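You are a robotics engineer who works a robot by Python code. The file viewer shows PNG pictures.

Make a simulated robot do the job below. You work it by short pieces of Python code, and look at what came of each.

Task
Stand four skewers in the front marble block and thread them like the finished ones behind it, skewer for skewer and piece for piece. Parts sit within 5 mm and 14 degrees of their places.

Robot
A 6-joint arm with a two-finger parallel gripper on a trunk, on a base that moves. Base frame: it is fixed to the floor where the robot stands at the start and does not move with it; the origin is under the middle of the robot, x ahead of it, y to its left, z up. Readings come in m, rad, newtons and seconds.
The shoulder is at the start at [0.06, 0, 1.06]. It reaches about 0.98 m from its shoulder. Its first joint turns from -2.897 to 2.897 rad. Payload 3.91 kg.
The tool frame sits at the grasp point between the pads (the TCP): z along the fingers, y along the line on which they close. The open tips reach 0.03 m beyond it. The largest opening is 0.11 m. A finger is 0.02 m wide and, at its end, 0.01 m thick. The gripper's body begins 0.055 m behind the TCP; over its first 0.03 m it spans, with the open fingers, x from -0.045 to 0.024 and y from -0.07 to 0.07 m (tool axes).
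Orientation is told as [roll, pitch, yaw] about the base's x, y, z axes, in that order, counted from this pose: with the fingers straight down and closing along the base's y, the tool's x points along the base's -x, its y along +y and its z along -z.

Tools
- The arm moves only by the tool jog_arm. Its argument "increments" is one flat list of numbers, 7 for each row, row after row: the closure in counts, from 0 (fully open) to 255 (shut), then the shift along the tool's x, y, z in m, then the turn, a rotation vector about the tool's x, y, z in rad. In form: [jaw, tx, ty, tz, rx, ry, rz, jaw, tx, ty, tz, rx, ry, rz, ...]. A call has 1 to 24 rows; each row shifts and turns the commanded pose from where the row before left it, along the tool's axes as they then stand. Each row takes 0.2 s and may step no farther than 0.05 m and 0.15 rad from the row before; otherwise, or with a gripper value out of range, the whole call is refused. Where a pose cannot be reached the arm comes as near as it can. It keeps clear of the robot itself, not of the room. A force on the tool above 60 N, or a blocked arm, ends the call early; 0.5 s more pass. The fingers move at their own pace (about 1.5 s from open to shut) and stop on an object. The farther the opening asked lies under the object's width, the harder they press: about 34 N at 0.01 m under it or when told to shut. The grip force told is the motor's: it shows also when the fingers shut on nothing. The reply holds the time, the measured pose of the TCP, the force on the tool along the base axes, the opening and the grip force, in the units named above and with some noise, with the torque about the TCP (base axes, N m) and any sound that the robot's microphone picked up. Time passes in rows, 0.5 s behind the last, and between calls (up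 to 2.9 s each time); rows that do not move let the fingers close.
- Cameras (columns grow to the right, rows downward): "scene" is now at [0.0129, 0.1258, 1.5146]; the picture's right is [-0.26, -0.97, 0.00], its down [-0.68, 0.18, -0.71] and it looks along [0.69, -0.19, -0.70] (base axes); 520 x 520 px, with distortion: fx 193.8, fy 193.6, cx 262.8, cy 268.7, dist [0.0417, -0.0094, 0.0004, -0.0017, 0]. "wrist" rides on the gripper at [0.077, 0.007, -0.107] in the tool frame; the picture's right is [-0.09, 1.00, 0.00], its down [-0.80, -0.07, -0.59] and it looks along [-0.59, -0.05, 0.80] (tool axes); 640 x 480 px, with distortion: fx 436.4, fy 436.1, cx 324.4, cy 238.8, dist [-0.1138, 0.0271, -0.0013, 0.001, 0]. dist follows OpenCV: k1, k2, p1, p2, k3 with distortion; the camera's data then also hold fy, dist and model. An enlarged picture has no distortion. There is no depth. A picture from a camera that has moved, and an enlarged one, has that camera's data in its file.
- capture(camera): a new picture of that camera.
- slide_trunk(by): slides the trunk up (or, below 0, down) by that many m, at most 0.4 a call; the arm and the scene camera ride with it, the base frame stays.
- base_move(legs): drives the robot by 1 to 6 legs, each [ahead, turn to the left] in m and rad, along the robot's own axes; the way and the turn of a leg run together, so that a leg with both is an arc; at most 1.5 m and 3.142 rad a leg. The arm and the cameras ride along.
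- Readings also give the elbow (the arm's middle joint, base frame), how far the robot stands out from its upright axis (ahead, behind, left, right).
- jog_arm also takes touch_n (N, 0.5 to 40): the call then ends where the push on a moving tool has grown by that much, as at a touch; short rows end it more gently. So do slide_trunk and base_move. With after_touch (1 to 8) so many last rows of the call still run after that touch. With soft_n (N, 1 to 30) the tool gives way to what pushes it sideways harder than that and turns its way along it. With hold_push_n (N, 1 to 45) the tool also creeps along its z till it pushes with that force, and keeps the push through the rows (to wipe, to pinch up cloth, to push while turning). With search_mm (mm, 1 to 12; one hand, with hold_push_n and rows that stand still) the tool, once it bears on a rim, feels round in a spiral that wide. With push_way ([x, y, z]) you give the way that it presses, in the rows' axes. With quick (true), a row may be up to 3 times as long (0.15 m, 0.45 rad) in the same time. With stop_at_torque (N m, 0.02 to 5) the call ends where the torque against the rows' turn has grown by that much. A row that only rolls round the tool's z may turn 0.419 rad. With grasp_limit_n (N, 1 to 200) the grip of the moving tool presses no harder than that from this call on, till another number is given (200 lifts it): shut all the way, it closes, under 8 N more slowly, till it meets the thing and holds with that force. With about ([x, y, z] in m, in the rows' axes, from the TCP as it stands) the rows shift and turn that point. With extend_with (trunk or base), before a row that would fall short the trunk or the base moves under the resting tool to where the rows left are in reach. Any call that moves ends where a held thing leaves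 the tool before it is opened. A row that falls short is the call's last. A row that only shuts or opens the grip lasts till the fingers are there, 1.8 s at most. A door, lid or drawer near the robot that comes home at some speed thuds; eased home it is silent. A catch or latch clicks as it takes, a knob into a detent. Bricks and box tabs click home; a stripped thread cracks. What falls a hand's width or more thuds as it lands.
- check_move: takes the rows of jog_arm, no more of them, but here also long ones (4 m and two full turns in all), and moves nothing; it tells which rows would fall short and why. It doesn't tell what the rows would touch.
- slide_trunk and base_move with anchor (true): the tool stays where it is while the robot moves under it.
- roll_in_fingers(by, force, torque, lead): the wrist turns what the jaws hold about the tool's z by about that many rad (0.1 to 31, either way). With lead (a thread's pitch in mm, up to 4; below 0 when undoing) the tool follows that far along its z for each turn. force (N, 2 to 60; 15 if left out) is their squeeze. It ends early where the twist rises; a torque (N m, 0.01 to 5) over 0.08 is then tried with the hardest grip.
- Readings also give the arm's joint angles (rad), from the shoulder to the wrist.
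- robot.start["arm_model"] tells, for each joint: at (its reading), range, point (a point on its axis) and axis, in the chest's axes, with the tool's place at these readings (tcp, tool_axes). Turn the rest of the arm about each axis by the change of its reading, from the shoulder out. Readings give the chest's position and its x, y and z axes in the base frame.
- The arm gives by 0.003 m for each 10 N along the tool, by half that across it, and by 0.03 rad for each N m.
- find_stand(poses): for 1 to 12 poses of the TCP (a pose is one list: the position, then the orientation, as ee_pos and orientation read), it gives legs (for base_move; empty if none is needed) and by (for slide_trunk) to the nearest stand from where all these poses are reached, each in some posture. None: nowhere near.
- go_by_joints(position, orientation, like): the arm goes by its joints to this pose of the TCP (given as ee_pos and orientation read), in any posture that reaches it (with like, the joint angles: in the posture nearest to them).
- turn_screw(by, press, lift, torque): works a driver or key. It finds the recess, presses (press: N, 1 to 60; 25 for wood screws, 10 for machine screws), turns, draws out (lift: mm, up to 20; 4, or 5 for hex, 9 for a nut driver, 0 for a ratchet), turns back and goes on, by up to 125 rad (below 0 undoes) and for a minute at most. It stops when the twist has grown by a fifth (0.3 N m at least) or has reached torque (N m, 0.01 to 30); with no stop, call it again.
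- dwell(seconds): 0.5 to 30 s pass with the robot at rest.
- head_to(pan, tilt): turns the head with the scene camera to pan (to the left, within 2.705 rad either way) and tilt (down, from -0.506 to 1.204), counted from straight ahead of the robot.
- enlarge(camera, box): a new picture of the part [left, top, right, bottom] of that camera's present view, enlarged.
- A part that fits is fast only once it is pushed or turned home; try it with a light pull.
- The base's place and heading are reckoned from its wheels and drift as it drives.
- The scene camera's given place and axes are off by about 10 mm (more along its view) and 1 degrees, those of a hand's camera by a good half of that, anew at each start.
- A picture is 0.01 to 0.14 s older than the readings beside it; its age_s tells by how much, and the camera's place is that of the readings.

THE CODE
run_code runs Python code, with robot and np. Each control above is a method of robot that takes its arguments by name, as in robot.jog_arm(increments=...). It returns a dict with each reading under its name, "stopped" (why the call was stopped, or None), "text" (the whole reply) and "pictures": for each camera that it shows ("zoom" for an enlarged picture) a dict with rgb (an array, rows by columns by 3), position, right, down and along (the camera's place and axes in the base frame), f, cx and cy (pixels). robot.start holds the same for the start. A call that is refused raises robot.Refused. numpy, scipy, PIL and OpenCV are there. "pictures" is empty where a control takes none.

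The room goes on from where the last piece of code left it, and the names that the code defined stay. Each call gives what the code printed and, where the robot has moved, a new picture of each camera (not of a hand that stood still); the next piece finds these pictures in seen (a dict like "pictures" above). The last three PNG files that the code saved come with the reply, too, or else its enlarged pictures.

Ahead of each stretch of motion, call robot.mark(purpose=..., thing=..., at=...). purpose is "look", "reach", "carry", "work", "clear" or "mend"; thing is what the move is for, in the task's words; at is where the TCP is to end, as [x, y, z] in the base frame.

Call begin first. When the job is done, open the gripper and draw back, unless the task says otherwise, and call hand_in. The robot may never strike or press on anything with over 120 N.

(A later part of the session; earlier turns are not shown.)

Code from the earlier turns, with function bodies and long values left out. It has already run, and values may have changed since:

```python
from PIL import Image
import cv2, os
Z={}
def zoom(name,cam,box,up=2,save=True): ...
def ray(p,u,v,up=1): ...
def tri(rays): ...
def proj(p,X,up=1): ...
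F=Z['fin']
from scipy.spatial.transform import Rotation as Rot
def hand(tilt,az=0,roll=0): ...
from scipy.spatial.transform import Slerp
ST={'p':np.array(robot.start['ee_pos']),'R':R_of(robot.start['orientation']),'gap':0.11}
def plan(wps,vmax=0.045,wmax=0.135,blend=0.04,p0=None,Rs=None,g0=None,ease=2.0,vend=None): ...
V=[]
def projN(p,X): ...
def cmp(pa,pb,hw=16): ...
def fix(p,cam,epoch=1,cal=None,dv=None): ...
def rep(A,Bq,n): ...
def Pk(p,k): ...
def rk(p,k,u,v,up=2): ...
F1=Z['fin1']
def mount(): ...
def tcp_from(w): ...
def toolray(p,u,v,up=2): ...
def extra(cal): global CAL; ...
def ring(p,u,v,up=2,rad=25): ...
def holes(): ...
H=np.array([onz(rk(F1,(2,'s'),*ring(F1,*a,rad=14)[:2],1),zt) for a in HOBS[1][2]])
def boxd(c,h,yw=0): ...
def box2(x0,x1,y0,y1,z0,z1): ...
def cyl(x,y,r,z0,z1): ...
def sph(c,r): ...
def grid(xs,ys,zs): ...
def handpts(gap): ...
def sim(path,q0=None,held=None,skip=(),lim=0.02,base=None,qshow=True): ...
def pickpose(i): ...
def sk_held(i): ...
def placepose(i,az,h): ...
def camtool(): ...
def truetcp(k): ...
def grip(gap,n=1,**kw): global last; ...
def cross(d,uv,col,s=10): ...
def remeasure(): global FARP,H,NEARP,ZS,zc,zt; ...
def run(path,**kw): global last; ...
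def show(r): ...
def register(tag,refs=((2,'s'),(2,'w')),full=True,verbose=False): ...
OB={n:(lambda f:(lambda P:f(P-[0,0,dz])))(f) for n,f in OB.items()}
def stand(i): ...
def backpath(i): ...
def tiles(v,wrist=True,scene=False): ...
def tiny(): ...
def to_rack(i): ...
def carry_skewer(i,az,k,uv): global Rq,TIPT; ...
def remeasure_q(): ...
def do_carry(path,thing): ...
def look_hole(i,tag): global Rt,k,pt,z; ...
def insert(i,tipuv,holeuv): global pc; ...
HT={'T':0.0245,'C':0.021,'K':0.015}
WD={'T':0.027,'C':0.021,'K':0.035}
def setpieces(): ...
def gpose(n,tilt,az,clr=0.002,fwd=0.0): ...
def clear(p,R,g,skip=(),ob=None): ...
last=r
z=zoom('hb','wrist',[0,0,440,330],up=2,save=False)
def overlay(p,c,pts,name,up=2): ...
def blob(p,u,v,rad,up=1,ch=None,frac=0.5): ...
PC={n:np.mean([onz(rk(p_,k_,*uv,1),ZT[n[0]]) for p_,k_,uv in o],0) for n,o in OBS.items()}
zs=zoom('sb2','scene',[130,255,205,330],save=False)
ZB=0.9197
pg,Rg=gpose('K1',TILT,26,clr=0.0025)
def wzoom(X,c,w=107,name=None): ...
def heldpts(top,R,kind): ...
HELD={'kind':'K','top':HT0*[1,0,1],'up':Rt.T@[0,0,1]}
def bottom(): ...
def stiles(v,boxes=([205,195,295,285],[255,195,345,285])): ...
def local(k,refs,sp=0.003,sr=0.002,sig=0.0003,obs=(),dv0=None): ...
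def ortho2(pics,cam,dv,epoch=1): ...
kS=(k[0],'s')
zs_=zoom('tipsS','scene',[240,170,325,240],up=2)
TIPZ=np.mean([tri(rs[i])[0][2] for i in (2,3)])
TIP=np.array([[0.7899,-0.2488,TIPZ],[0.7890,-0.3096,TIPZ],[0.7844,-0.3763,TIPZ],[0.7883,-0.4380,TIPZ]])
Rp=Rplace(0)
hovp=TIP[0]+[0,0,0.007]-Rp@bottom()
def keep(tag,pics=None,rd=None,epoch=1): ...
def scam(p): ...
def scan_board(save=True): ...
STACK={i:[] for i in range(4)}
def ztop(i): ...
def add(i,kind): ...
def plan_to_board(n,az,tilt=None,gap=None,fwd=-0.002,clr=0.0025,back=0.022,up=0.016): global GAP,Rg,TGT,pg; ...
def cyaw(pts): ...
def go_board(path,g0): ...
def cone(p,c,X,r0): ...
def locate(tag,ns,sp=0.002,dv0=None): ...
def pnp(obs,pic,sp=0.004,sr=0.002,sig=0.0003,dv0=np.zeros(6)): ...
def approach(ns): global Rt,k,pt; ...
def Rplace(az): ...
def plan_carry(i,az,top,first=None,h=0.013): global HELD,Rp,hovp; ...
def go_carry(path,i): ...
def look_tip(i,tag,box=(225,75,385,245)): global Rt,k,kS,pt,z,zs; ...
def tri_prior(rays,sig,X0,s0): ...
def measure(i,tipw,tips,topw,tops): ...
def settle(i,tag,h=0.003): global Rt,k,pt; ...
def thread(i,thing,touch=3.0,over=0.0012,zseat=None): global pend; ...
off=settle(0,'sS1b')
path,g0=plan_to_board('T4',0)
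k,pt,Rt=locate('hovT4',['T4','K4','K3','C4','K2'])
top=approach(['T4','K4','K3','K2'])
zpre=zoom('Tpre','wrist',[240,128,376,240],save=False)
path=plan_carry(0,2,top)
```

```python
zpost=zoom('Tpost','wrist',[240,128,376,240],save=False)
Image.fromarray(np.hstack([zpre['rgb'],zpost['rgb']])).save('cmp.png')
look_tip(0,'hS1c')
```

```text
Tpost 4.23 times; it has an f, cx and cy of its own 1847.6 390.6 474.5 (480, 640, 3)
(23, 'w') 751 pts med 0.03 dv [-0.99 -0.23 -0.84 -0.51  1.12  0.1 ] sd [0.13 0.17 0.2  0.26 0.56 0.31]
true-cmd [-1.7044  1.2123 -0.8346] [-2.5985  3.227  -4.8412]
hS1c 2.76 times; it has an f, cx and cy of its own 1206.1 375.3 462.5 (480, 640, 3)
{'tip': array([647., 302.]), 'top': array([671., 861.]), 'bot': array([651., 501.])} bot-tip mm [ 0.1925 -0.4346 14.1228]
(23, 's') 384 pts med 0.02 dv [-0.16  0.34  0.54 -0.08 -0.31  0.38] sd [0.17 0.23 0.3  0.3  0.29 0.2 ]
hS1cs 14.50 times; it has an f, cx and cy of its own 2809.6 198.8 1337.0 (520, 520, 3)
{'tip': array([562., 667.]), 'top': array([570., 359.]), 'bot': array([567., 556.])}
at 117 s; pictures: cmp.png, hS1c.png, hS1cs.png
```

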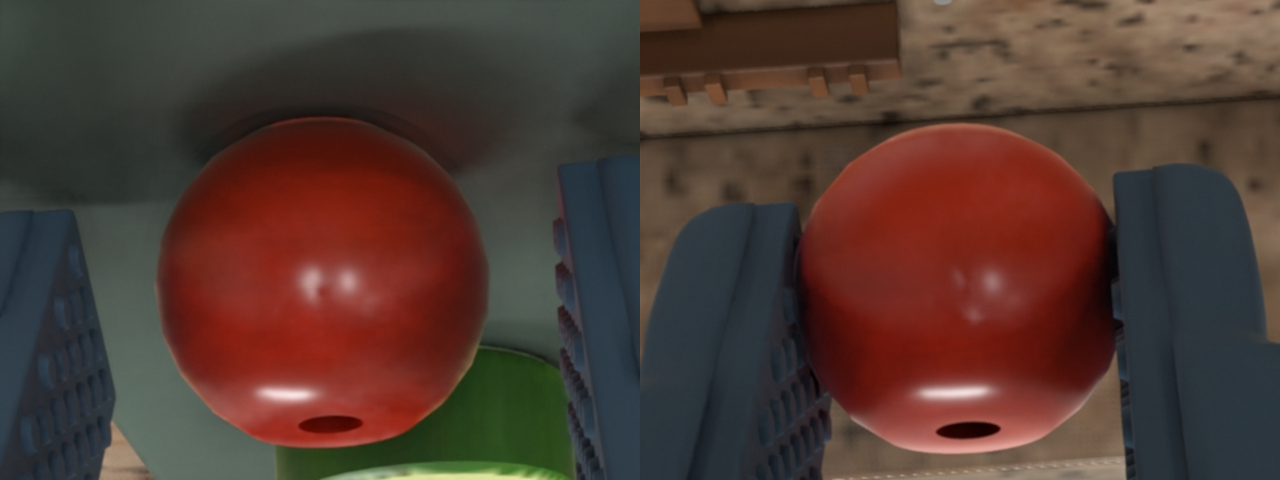

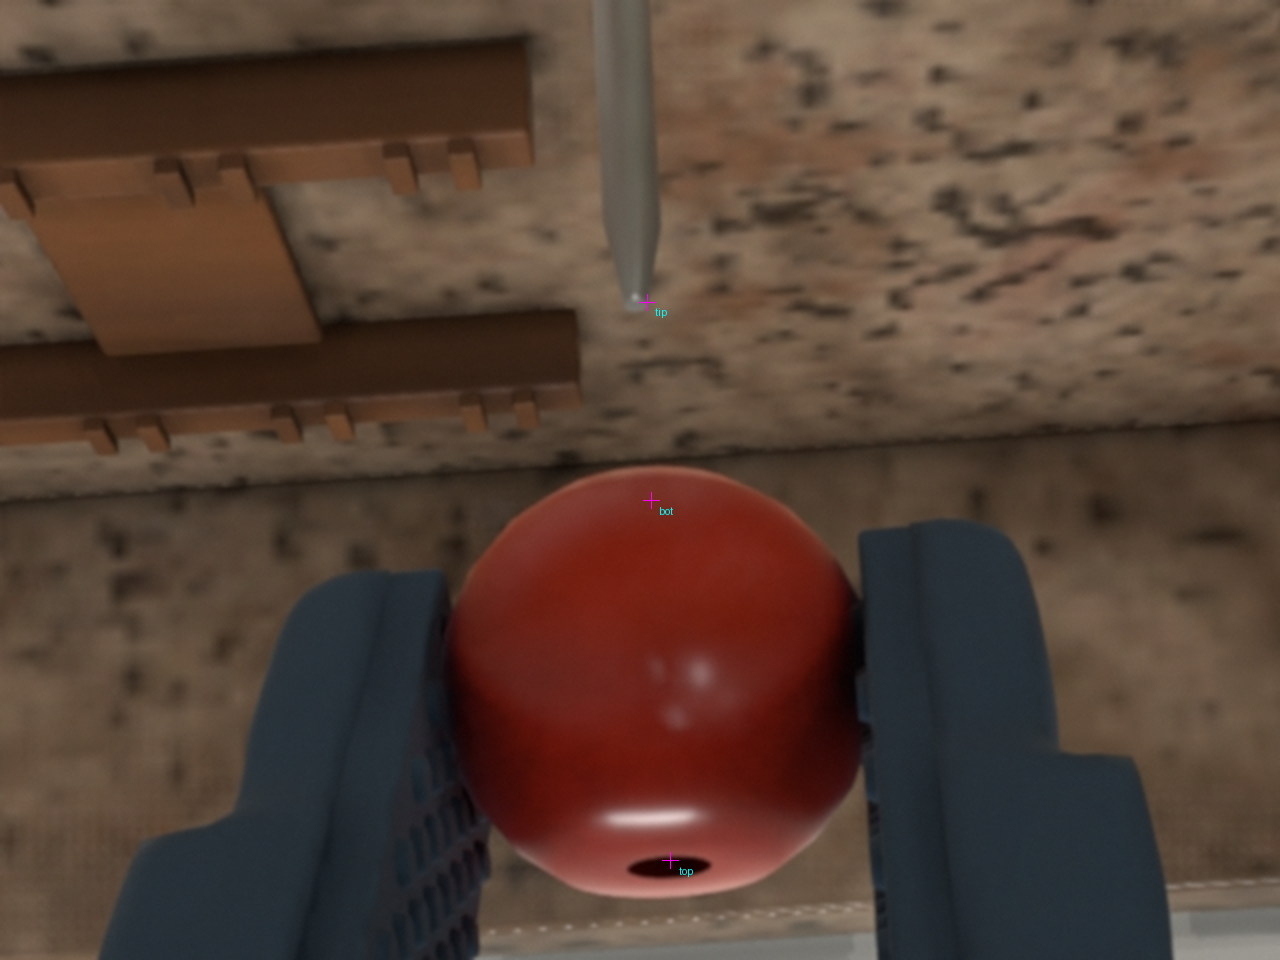

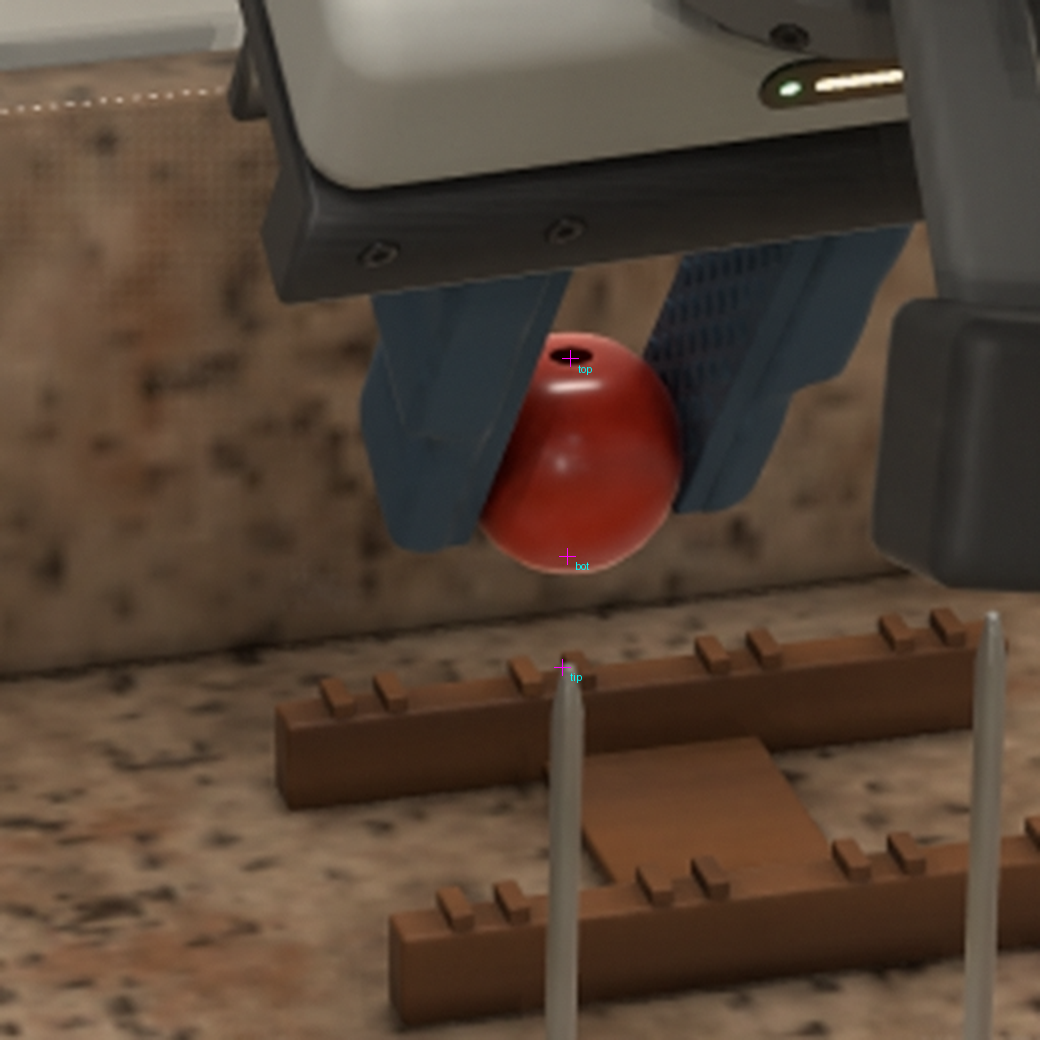

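```python
measure(0,(636,302),(568,666),(669,866),(571,356))
r=thread(0,'tomato')
add(0,'T')
zoom('brS','scene',[215,228,270,283],up=2)
```

```text
tip [ 0.7898 -0.2531  1.0489] [0.04 0.12] lean [ 0.0552 -0.7598]
top in tool [-5.1845 -0.1291 14.3228] [0.   0.01] was [-4.9244  0.     14.4832]
bot-tip mm [ 0.2427  0.2011 14.4783]
6 rows; ik 0.0 | close: finger-P12 1@5, finger-S1 10@1
t 121.4 pos [ 0.7774 -0.2506  1.0088] err mm [0.6 1.9 1.5] rot [ 0.1 -1.1 -0.1] F [0.0, 0.6, 0.1] gap 0.0253 10.6 q [0.178, 0.19, 0.0, 1.836, 0.293, 0.463, -0.435] chest z 0.9111 stop None
above seat mm [ 0.   0.  -1.2] [0.6123 1.8695 0.3089]
brS 9.47 times; it has an f, cx and cy of its own 1834.4 451.1 384.7 (520, 520, 3)
at 121 s; pictures: scene, wrist, brS.png
```

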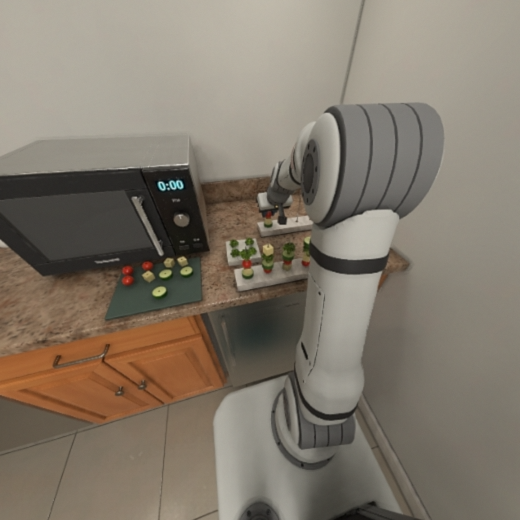

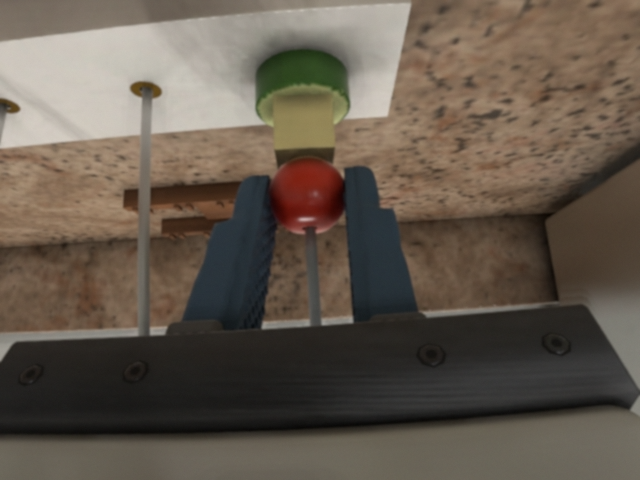

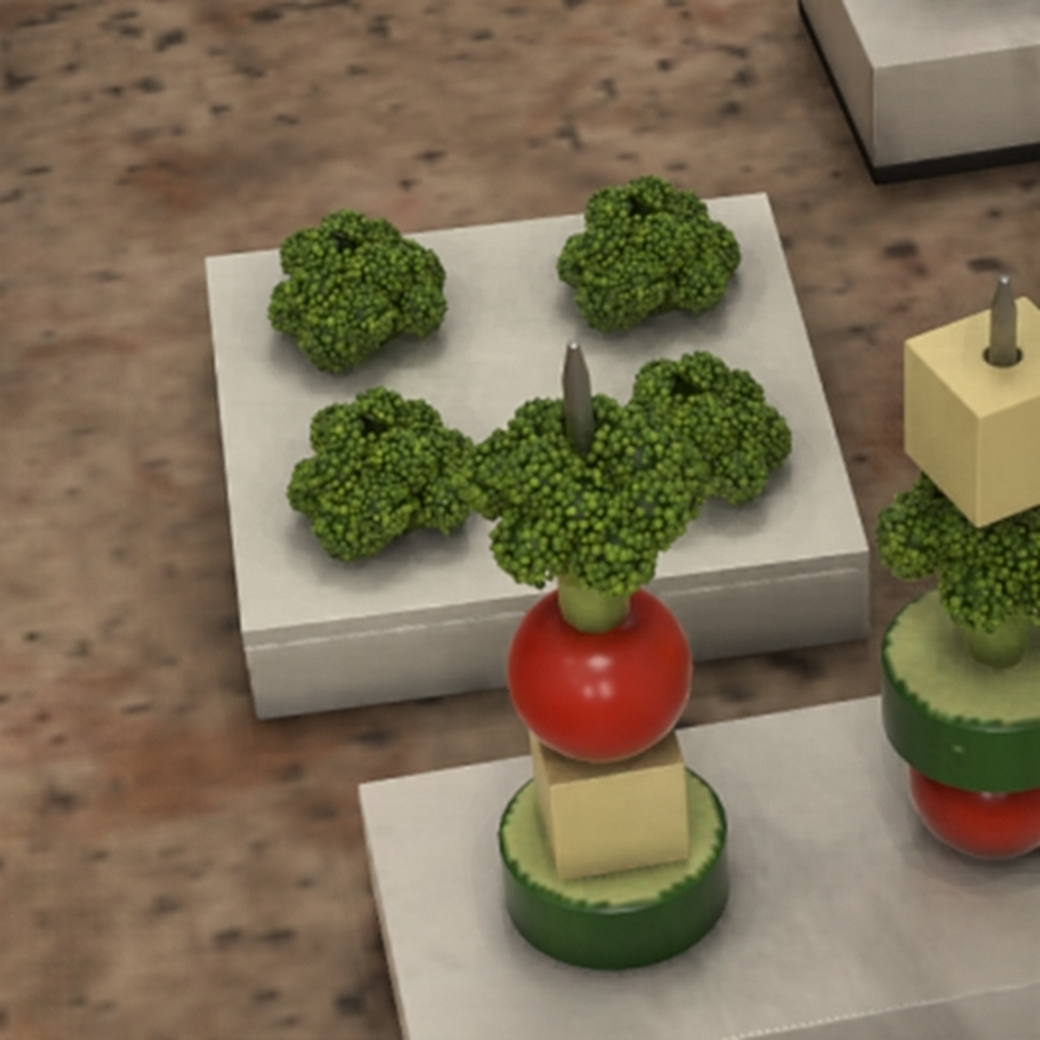

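```python
bs=Z['brS'];cb=scam(bs)
print('S2 cheese hole',tri([ray(cb,1002,355,2),rk(F1,(2,'s'),465,577),rk(F,(0,'s'),454,387)]),'S4 cuc hole',tri([rk(zs_,(15,'s'),861,947),rk(F1,(2,'s'),867,502),rk(F,(0,'s'),863,323)]))
w0=V[2]['wt'][0];im=Image.fromarray(w0['rgb'][0:330,0:420]).resize((1260,990),Image.LANCZOS);im.save('bw.png')
def orthoz(p,c,z,x0,x1,y0,y1,res=0.00015):
    xs=np.arange(x1,x0,-res);ys=np.arange(y1,y0,-res);G=np.stack(np.broadcast_arrays(xs[:,None],ys[None,:],np.array(z)),-1);uv,_=projN(c,G)
    return cv2.remap(p['rgb'],uv[...,0].astype('f4'),uv[...,1].astype('f4'),cv2.INTER_CUBIC)
Image.fromarray(orthoz(w0,Pk(w0,(2,'w')),0.938,0.61,0.75,-0.195,-0.055)).save('bo.png')
```

```text
S2 cheese hole (array([ 0.5391, -0.1755,  1.0358]), [0.00019792869954572573, 7.44098957251477e-05, 0.00013585246867810655]) S4 cuc hole (array([ 0.5349, -0.2986,  1.0362]), [0.00023258003883143877, 0.00016270836844388775, 0.00032133680771961507])
at 121 s; pictures: bw.png, bo.png
```

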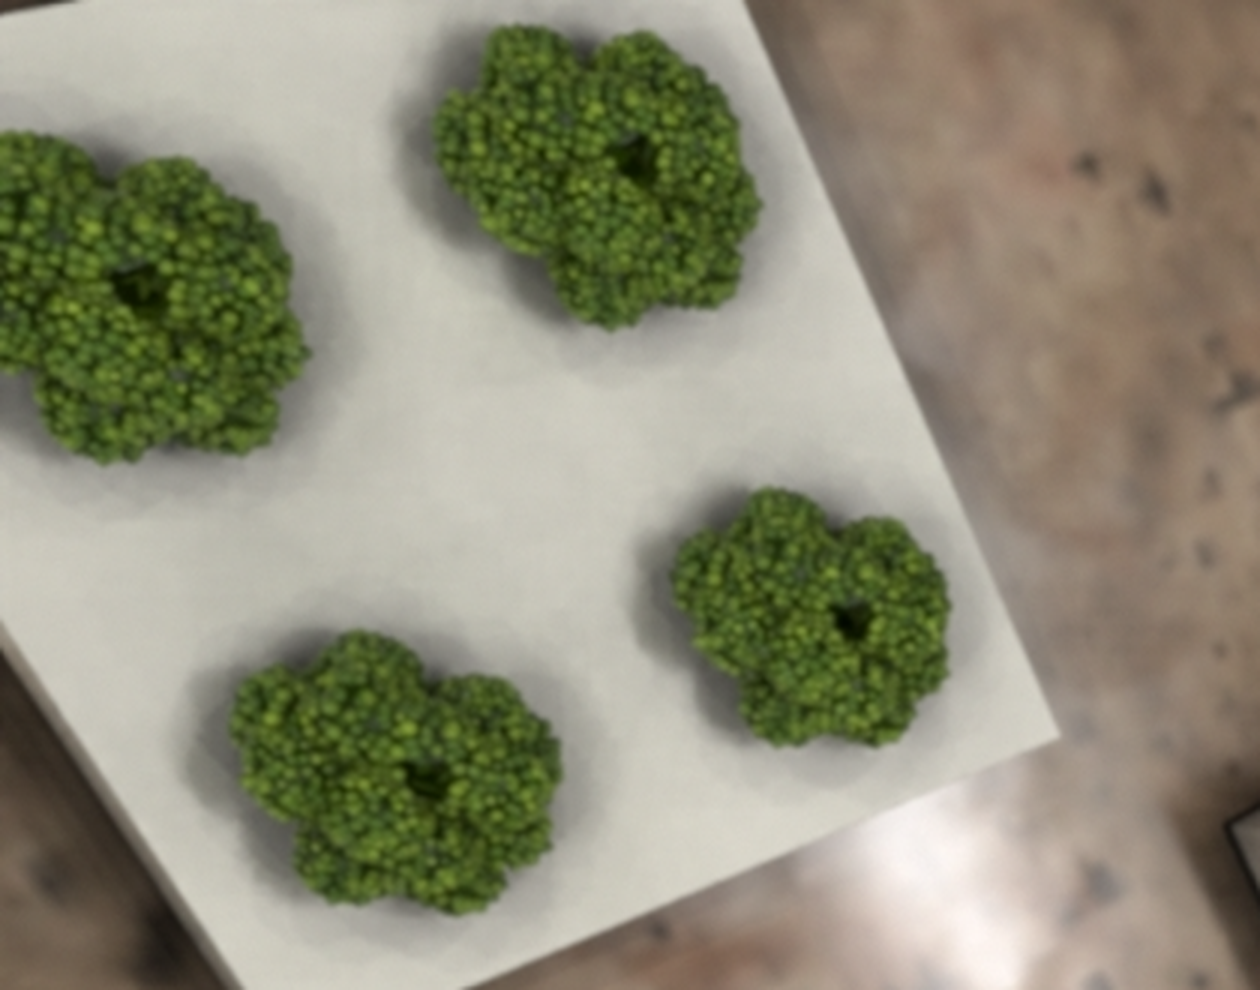

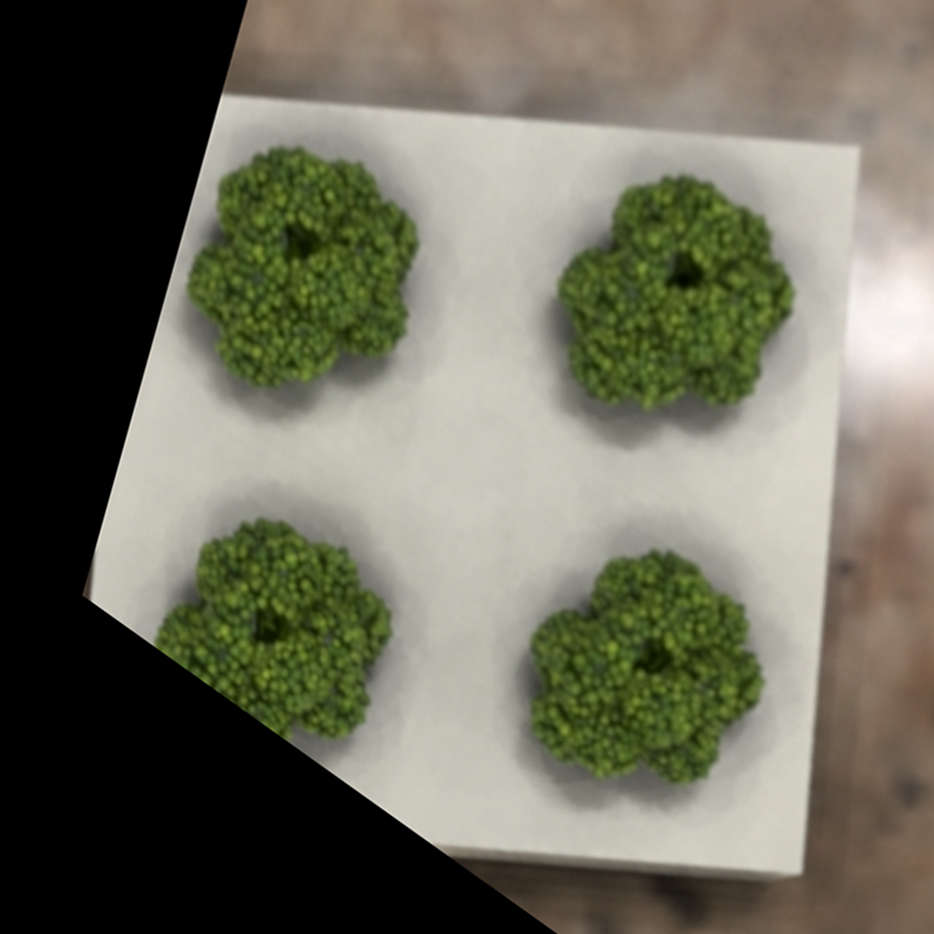

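```python
BW=[(633,160),(850,622),(142,290),(427,780)];BS=[(343,240),(639,203),(375,424),(686,384)];BF=[(127,434),(284,412),(140,546),(309,521)]
for i in range(4): print(i+1,tri([rk(w0,(2,'w'),*BW[i],3),ray(cb,*BS[i],2),rk(F1,(2,'s'),*BF[i])]))
print('tray',tri([rk(w0,(2,'w'),1059,735,3),ray(cb,765,193,2),rk(F1,(2,'s'),344,393)]))
ZTR=0.9325;HT['B']=0.0354;WD['B']=0.033
BC={'B1':(0.7101,-0.1005),'B2':(0.7062,-0.1564),'B3':(0.654,-0.0961),'B4':(0.650,-0.1519)}
for n,c_ in BC.items(): PC[n]=np.r_[c_,0.948];OB[n]=cyl(*c_,0.018,0.92,0.951)
def gpose(n,tilt,az,clr=0.002,fwd=0.0):
    R=hand(tilt,az);hz=np.array([np.cos(np.radians(az)),np.sin(np.radians(az)),0])
    corner=np.array([PC[n][0],PC[n][1],(ZTR if n[0]=='B' else ZB)+clr])+hz*fwd
    return corner-R@[0.01,0,0.03],R
gone=[]
for n in ('B4','B3','B2','B1'):
    gone.append(n)
    for t in (25,32,39): print(n,t,[(az,*(lambda b:(round(b[0]*1e3),b[1]))(clear(*gpose(n,t,az),0.044,gone))) for az in (40,50,60,70,80,90)])
```

```text
1 (array([ 0.7087, -0.0997,  0.9524]), [4.95887703495255e-05, 0.0005854939262029277, 0.0005571132444805412])
2 (array([ 0.7041, -0.1558,  0.9529]), [0.0005766411401880064, 0.0008836653049325779, 0.0014517229434951907])
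3 (array([ 0.6539, -0.0953,  0.9518]), [0.0002417071498219445, 0.000390463390323299, 0.0006213859344453787])
4 (array([ 0.6491, -0.1517,  0.9523]), [0.0009229107333937166, 0.0006348106036910319, 0.0015569091155331904])
tray (array([ 0.7304, -0.1856,  0.9312]), [0.00026443615121361764, 0.00028129384501385317, 0.0004498941150752037])
B4 25 [(40, -15, 'cam-F2'), (50, -15, 'cam-F2'), (60, 0, 'body-F1'), (70, 4, 'finger-B2'), (80, 6, 'finger-B2'), (90, 6, 'finger-B2')]
B4 32 [(40, -23, 'stalk-F2'), (50, -15, 'cam-F2'), (60, -4, 'body-F1'), (70, 4, 'finger-B2'), (80, 6, 'finger-B2'), (90, 6, 'finger-B2')]
B4 39 [(40, -25, 'stalk-F2'), (50, -18, 'body-F1'), (60, -7, 'cam-F3'), (70, 1, 'body-F2'), (80, 6, 'finger-B2'), (90, 5, 'finger-B2')]
B3 25 [(40, -14, 'cam-F1'), (50, -11, 'cam-F1'), (60, 1, 'body-F0'), (70, 4, 'finger-B1'), (80, 6, 'finger-B1'), (90, 6, 'finger-B1')]
B3 32 [(40, -23, 'stalk-F1'), (50, -10, 'cam-F1'), (60, -3, 'cam-F2'), (70, 4, 'finger-B1'), (80, 6, 'finger-B1'), (90, 6, 'finger-B1')]
B3 39 [(40, -21, 'stalk-F1'), (50, -14, 'body-F0'), (60, -11, 'cam-F2'), (70, -2, 'body-F1'), (80, 6, 'finger-B1'), (90, 5, 'finger-B1')]
B2 25 [(40, 4, 'finger-B1'), (50, 9, 'finger-B1'), (60, 14, 'finger-B1'), (70, 18, 'finger-B1'), (80, 23, 'finger-B1'), (90, 24, 'finger-B1')]
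B2 32 [(40, 5, 'finger-B1'), (50, 10, 'finger-B1'), (60, 15, 'finger-B1'), (70, 19, 'finger-B1'), (80, 20, 'body-P13'), (90, 15, 'body-S1')]
B2 39 [(40, 1, 'cam-F2'), (50, 12, 'finger-B1'), (60, 17, 'finger-B1'), (70, 21, 'finger-B1'), (80, 15, 'body-P13'), (90, 11, 'body-P13')]
B1 25 [(40, 16, 'cam-F1'), (50, 36, 'cam-F1'), (60, 54, 'cam-F2'), (70, 65, 'finger-mw'), (80, 69, 'finger-mw'), (90, 69, 'cam-P13')]
B1 32 [(40, 9, 'cam-F1'), (50, 34, 'cam-F1'), (60, 47, 'cam-F2'), (70, 59, 'body-F1'), (80, 59, 'body-S1'), (90, 59, 'wrist-S1')]
B1 39 [(40, 5, 'cam-F1'), (50, 27, 'cam-F2'), (60, 42, 'cam-F2'), (70, 52, 'body-P13'), (80, 48, 'body-P13'), (90, 43, 'wrist-S1')]
at 121 s; pictures: none, as the robot has not moved
```

```python
ZTR=0.932
for n,c_ in {'B1':(0.7095,-0.1002),'B2':(0.7054,-0.1561),'B3':(0.654,-0.0958),'B4':(0.6497,-0.1518)}.items(): PC[n]=np.r_[c_,0.9525];OB[n]=cyl(*c_,0.0175,0.92,0.953)
def plan_to_tray(n,az,tilt=30,mid=None):
    global pg,Rg,GAP,TGT
    GAP=0.045;TGT=n;pg,Rg=gpose(n,tilt,az,0.0028,-0.002);hov=pg-Rg[:,2]*0.02+[0,0,0.018]
    p,R=ST['p'],ST['R'];g0=last['finger_gap']+0.010;hz=R[:,2]*[1,1,0];hz/=max(np.linalg.norm(hz),1e-6);sl=Slerp([0,1],Rot.from_matrix([R,Rg]))
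    a=p-hz*0.04+[0,0,0.035]
    b=np.r_[(a[:2]+hov[:2])/2+[-0.02,0],1.065] if mid is None else np.array(mid)
    path=plan([(a,R,g0),(b,sl(.5).as_matrix(),GAP),(hov+[0,-0.008,0.045],Rg,GAP),(hov,Rg,GAP)],blend=[0.02,0.04,0.03],g0=g0,vend=3)
    q=sim(path,lim=0.025);print('final:',end=' ');sim(plan([(pg-Rg[:,2]*0.01+[0,0,0.006],Rg,GAP),(pg,Rg,GAP)],p0=hov,Rs=Rg,g0=GAP,vmax=0.01),q0=q,lim=0.025)
    return path,g0
path,g0=plan_to_tray('B2',80)
```

```text
15 rows; ik 0.0 | close: finger-P13 3@0, finger-P12 10@0, finger-S1 15@0, finger-B4 18@14, finger-B2 19@14
   q end [ 0.21  0.28  0.    1.69  0.55  1.25 -1.81] max step [0.02 0.07 0.   0.04 0.1  0.09 0.19] travel [0.2 0.3 0.  0.4 0.4 0.9 1.4] 
final: 6 rows; ik 0.0 | close: finger-tray 2@5, finger-B4 4@5, finger-B2 5@5, body-P13 22@5, finger-counter 25@5
   q end [ 0.19  0.31  0.    1.75  0.57  1.17 -1.84] max step [0.01 0.01 0.   0.02 0.01 0.02 0.01] travel [0.  0.  0.  0.1 0.  0.1 0. ]
at 121 s; pictures: none, as the robot has not moved
```

```python
BIAS=np.zeros(3);r=go_board(path,g0);BIAS=np.array([0.0,0.0025,0.001])
def look_tray(tag,box=(200,60,420,250)):
    global k,pt,Rt,z
    v=keep(tag);tiles(v);k=(len(V)-1,'w');local(k,[(2,'s'),(2,'w'),(15,'s')]);pt,Rt=truetcp(k)
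    print('true-cmd',(pt-ST['p'])*1e3,Rot.from_matrix(Rt@ST['R'].T).as_rotvec()*1e3,'top in tool',Rt.T@(PC[TGT]-pt)*1e3)
    z=zoom(tag,'wrist',list(box),save=False);overlay(z,Pk(z,k),{n:PC[n] for n in PC if n[0]=='B' and n in OB},tag)
look_tray('hovB2')
```

```text
t 122.0 pos [ 0.7774 -0.2508  1.0086] err mm [0.6 1.7 1.3] rot [ 0.1 -1.1 -0.1] F [0.0, 0.0, 0.1] gap 0.0353 0.1 q [0.178, 0.192, 0.0, 1.834, 0.293, 0.463, -0.436] chest z 0.9111 stop None
    ['mean force: [-0.01, 0.04, -0.3]']
t 125.5 pos [ 0.7024 -0.1727  1.002 ] err mm [0.2 1.5 0.9] rot [0.8 2.5 0.2] F [0.6, -0.5, 0.5] gap 0.0447 0.0 q [0.202, 0.278, 0.0, 1.682, 0.553, 1.257, -1.801] chest z 0.9111 stop None
(24, 'w') 197 pts med 0.03 dv [ 0.7  -2.09 -0.83 -0.36  0.94 -0.49] sd [0.15 0.12 0.17 0.7  0.32 0.39]
true-cmd [ 1.3311 -0.8949  0.4254] [1.1977 4.0154 0.8978] top in tool [ 8.0944  1.2451 51.9549]
hovB2 2.46 times; it has an f, cx and cy of its own 1073.4 357.1 451.9 (480, 640, 3)
at 126 s; pictures: scene, wrist, hovB2.png
```

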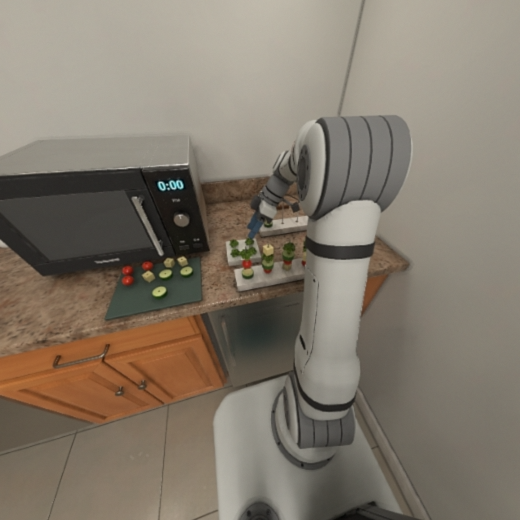

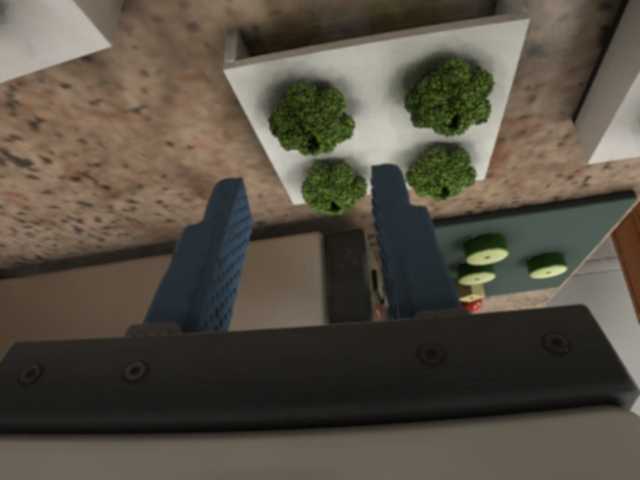

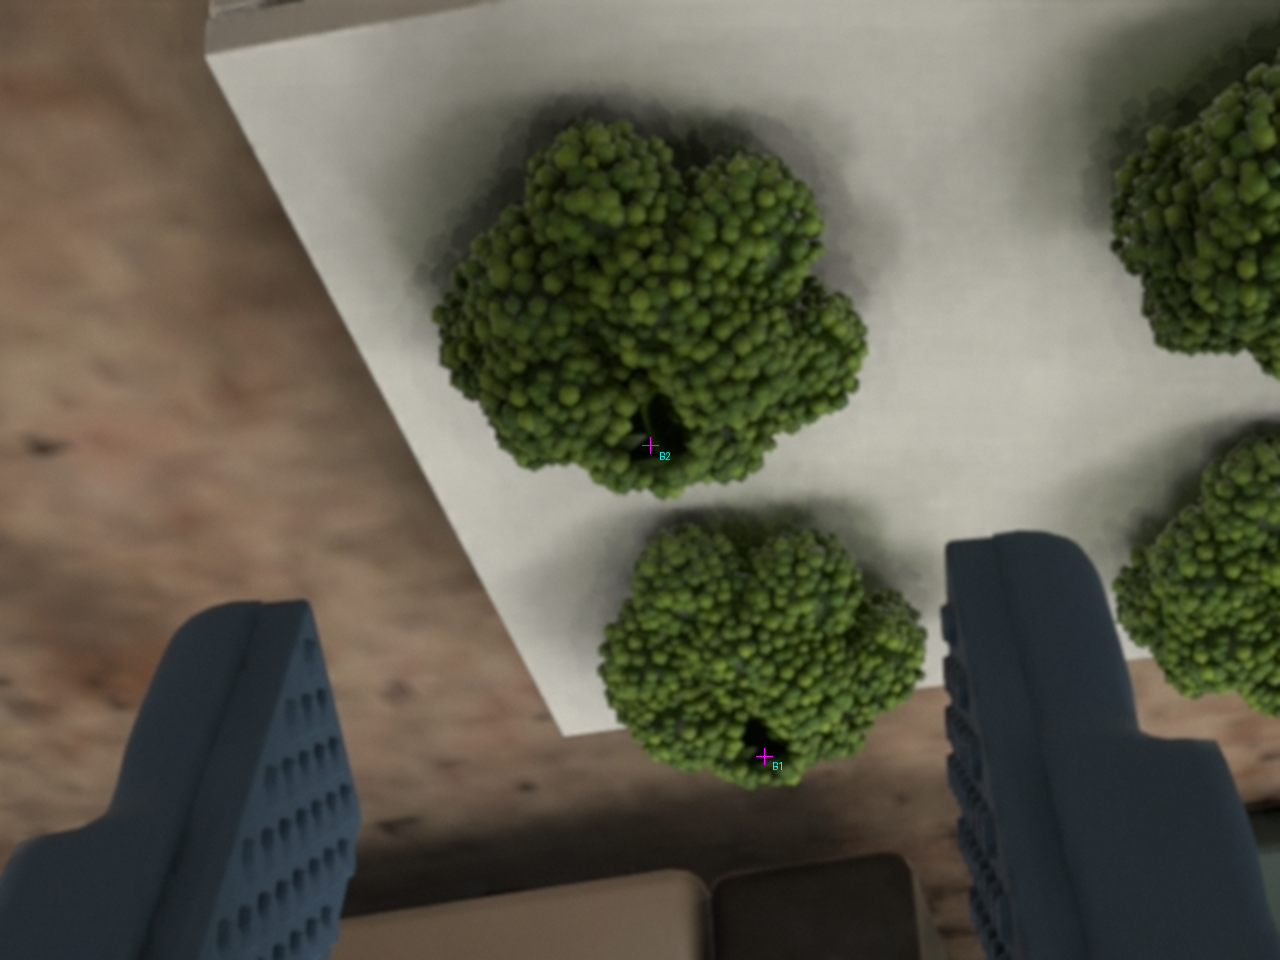

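```python
X,e=tri([rk(w0,(2,'w'),1059,735,3),ray(cb,765,193,2),rk(z,k,206,55)]);print('tray',X,e)
X2,e=tri([ray(cb,205,258,2),rk(z,k,565,737)]);print(X2,e)
print('B2 hole',tri([rk(w0,(2,'w'),*BW[1],3),rk(z,k,658,437)]),'B1',tri([rk(w0,(2,'w'),*BW[0],3),rk(z,k,767,750)]))
ZTR=(X[2]+X2[2])/2
pg,Rg=gpose('B2',30,80,0.0028,-0.002)
def approach_tray():
    ST['p'],ST['R']=pt.copy(),Rt.copy()
    r=run(plan([(pg-Rg[:,2]*0.01+[0,0,0.006],Rg,GAP),(pg,Rg,GAP)],vmax=0.012,blend=0.01,ease=1.5,vend=2))
    look_tray('at'+TGT,(225,125,395,255))
approach_tray()
```

```text
tray [ 0.7304 -0.1854  0.9314] [0.00011928560303682381, 0.00010722754985959535, 3.519173420780051e-05]
[ 0.7392 -0.0747  0.9317] [0.00012976461463786284, 0.00012976461463753205]
B2 hole (array([ 0.7047, -0.1555,  0.9513]), [0.00016703445803221157, 0.00016703445803250357]) B1 (array([ 0.7091, -0.0997,  0.9516]), [0.0001460565698016635, 0.00014605656980147693])
t 127.0 pos [ 0.704  -0.1614  0.9661] err mm [0.  2.9 0.7] rot [ 0.6 -4.5  2.2] F [-1.1, 1.1, -0.5] gap 0.0447 0.0 q [0.182, 0.3, 0.0, 1.754, 0.578, 1.159, -1.843] chest z 0.9111 stop None
(25, 'w') 147 pts med 0.02 dv [ 1.75 -1.66  0.68 -0.29 -0.19 -0.04] sd [0.15 0.1  0.15 0.67 0.3  0.42]
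true-cmd [ 0.5747 -0.475   0.6548] [-1.1968 -4.8976 -0.3859] top in tool [-0.7943  0.7198 16.048 ]
atB2 3.64 times; it has an f, cx and cy of its own 1590.5 373.8 420.4 (480, 640, 3)
at 127 s; pictures: scene, wrist, atB2.png
```

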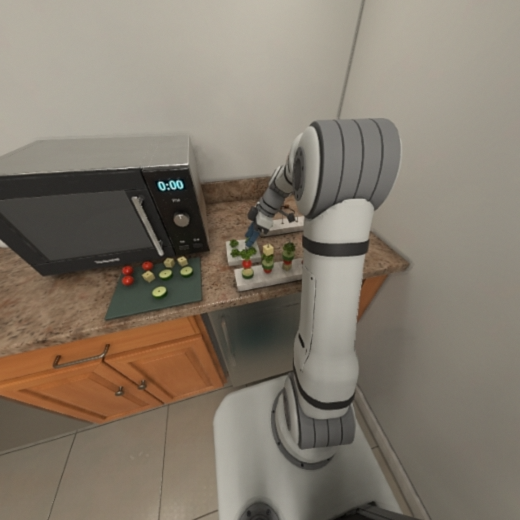

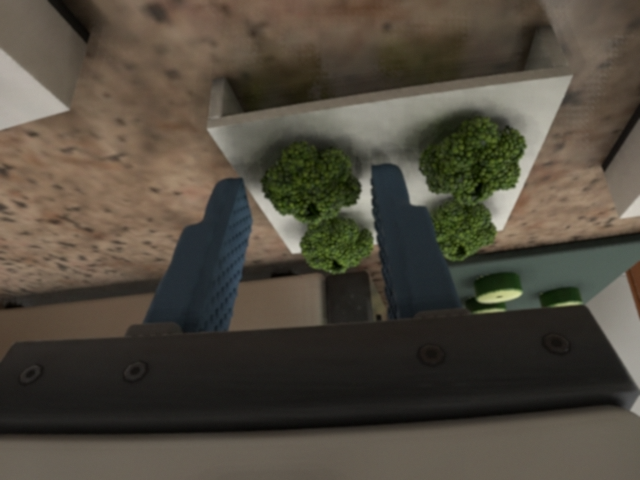

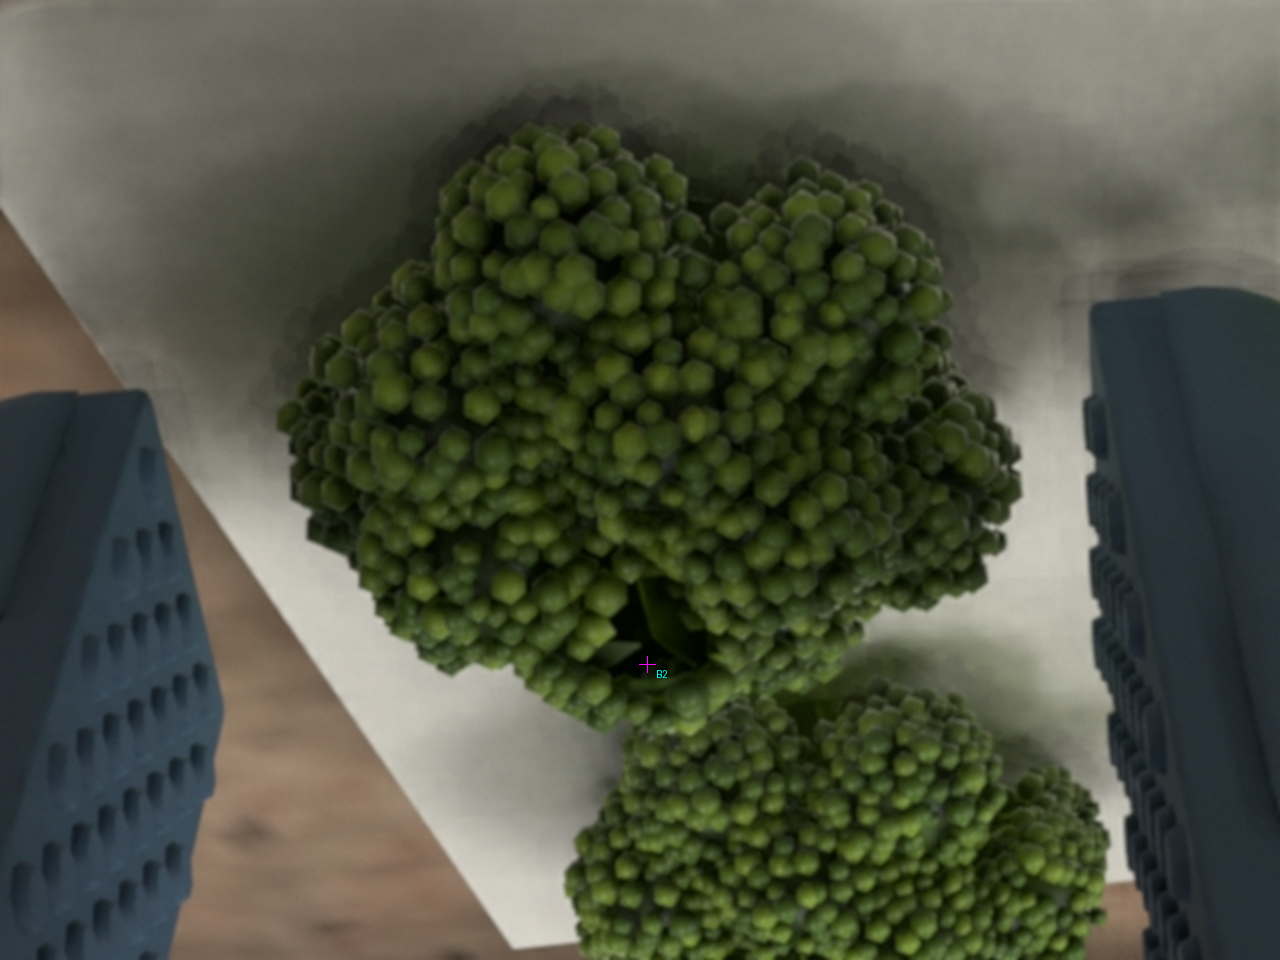

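```python
def heldpts(top,R,kind):
    up=R.T@[0,0,1];a=np.cross(up,[0,1,0]);a/=np.linalg.norm(a);b=np.cross(up,a);h=HT[kind];r=WD[kind]/2*(1.41 if kind=='C' else 1)
    lv=[(0,r),(h/2,r),(h,r)] if kind!='B' else [(0,.008),(0.006,r),(.018,r),(.02,.006),(h,.005)]
    return (np.array([top-up*hh+rr*(a*np.cos(t)+b*np.sin(t)) for hh,r_ in lv for rr in (0,r_) for t in np.linspace(0,2*np.pi,13)[:-1]]),0)
def plan_carry_tray(i,az,h=0.014):
    global HELD,Rp,hovp
    top=Rt.T@(PC[TGT]-pt);HELD={'kind':'B','top':top*[1,0,1],'up':Rt.T@[0,0,1]};OB.pop(TGT,None)
    ST['p'],ST['R']=pt.copy(),Rt.copy();p,R=pt,Rt;TIP[i]=TIP[i] if not STACK[i] else np.r_[H[i,:2],TIPZ]
    Rp=Rplace(az);hovp=TIP[i]+[0,0,h]-Rp@bottom()+[0.001,0,0.001];sl=Slerp([0,1],Rot.from_matrix([R,Rp]))
    d=(p-hovp)*[1,1,0];d/=np.linalg.norm(d)
    wp=[(p+[0,0,0.05],R,0),(hovp+d*0.05+[0,0,0.018],sl(.7).as_matrix(),0),(hovp+[0,0,0.012],Rp,0),(hovp,Rp,0)]
    path=plan(wp,blend=[0.02,0.04,0.012],g0=0.0,vend=4,vmax=0.035,ease=3)
    sim([(a,b,WD['B']) for a,b,_ in path],held=heldpts(HELD['top'],Rt,'B'),lim=0.02)
    return path
path=plan_carry_tray(0,50)
r=go_carry(path,0)
```

```text
11 rows; ik 0.0 | close: held-tray -10@0, finger-tray 8@0, finger-B4 12@0, held-counter 13@0, held-S1 13@10
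   q end [ 0.3   0.37  0.    1.25  0.49  1.34 -1.26] max step [0.02 0.03 0.   0.09 0.01 0.06 0.1 ] travel [0.1 0.1 0.  0.6 0.1 0.3 0.6] 
t 128.3 pos [ 0.7042 -0.1613  0.9666] err mm [-0.3  3.5  0.6] rot [1.8 0.4 2.6] F [-0.1, 0.3, 0.6] gap 0.0359 10.3 q [0.182, 0.3, 0.0, 1.752, 0.578, 1.159, -1.841] chest z 0.9111 stop None
    ['mean force: [-0.11, -0.02, 0.09]']
t 130.9 pos [ 0.7847 -0.2566  1.1124] err mm [-0.4  2.3 -0.5] rot [ 1.7 -3.8  1.3] F [-0.3, 0.2, 0.1] gap 0.0359 10.4 q [0.3, 0.361, 0.0, 1.26, 0.497, 1.328, -1.258] chest z 0.9111 stop None
at 131 s; pictures: scene, wrist
```

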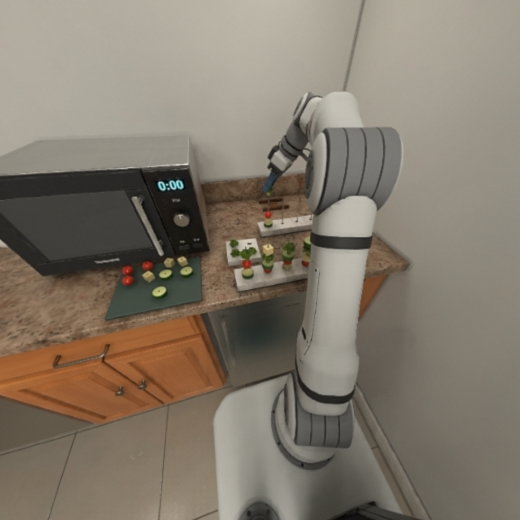

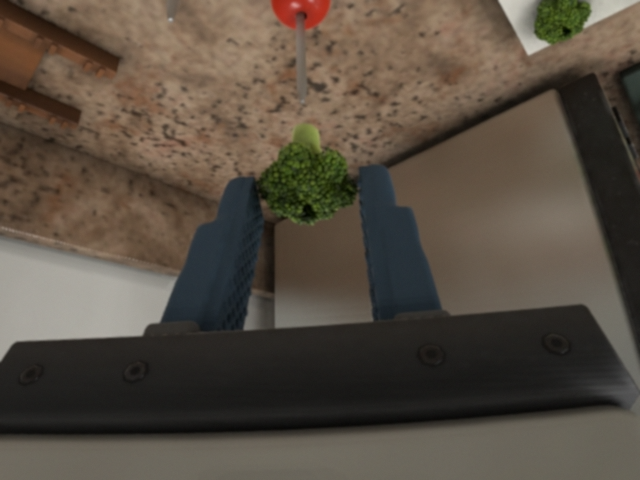

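```python
def look_tip(i,tag,box=(225,75,385,245),sbox=(18,22,14)):
    global k,kS,z,zs,pt,Rt
    v=keep(tag);tiles(v);k=(len(V)-1,'w');kS=(k[0],'s')
    local(k,[(2,'s'),(2,'w'),(16,'w'),(15,'s')])
    pt,Rt=truetcp(k);print('true-cmd',(pt-ST['p'])*1e3,Rot.from_matrix(Rt@ST['R'].T).as_rotvec()*1e3)
    z=zoom(tag,'wrist',list(box),up=2,save=False);c=Pk(z,k)
    pts={'tip':TIP[i],'top':pt+Rt@HELD['top'],'bot':pt+Rt@bottom()}
    overlay(z,c,pts,tag);print({n:proj(c,X,2).round(0) for n,X in pts.items()},'bot-tip mm',(pts['bot']-TIP[i])*1e3)
    stiles(v,([205,195,295,285],));local(kS,[(15,'s')],sp=0.001,sr=0.001)
    u,w=proj(fix(v['scene'],'s'),TIP[i]);zs=zoom(tag+'s','scene',[int(u-sbox[0]),int(w-sbox[1]),int(u+sbox[0]),int(w+sbox[2])],save=False);overlay(zs,Pk(zs,kS),pts,tag+'s')
    print({n:proj(Pk(zs,kS),X,2).round(0) for n,X in pts.items()})
look_tip(0,'hS1d',(225,60,385,235))
```

```text
(26, 'w') 627 pts med 0.03 dv [-0.05 -2.09 -0.92 -1.77 -0.67 -0.33] sd [0.2  0.26 0.24 0.71 0.56 0.46]
true-cmd [-1.681   0.2232 -0.5065] [ 1.4683 -2.483   2.1415]
hS1d 2.67 times; it has an f, cx and cy of its own 1167.3 373.7 490.1 (480, 640, 3)
{'tip': array([632., 237.]), 'top': array([663., 851.]), 'bot': array([647., 399.])} bot-tip mm [-0.5739  0.3072 14.5174]
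(26, 's') 380 pts med 0.02 dv [-0.25  0.31  0.57 -0.12 -0.35  0.36] sd [0.17 0.23 0.3  0.3  0.29 0.2 ]
hS1ds 14.50 times; it has an f, cx and cy of its own 2809.6 198.8 1337.0 (520, 520, 3)
{'tip': array([562., 668.]), 'top': array([569., 266.]), 'bot': array([563., 557.])}
at 131 s; pictures: hS1d.png, hS1ds.png
```

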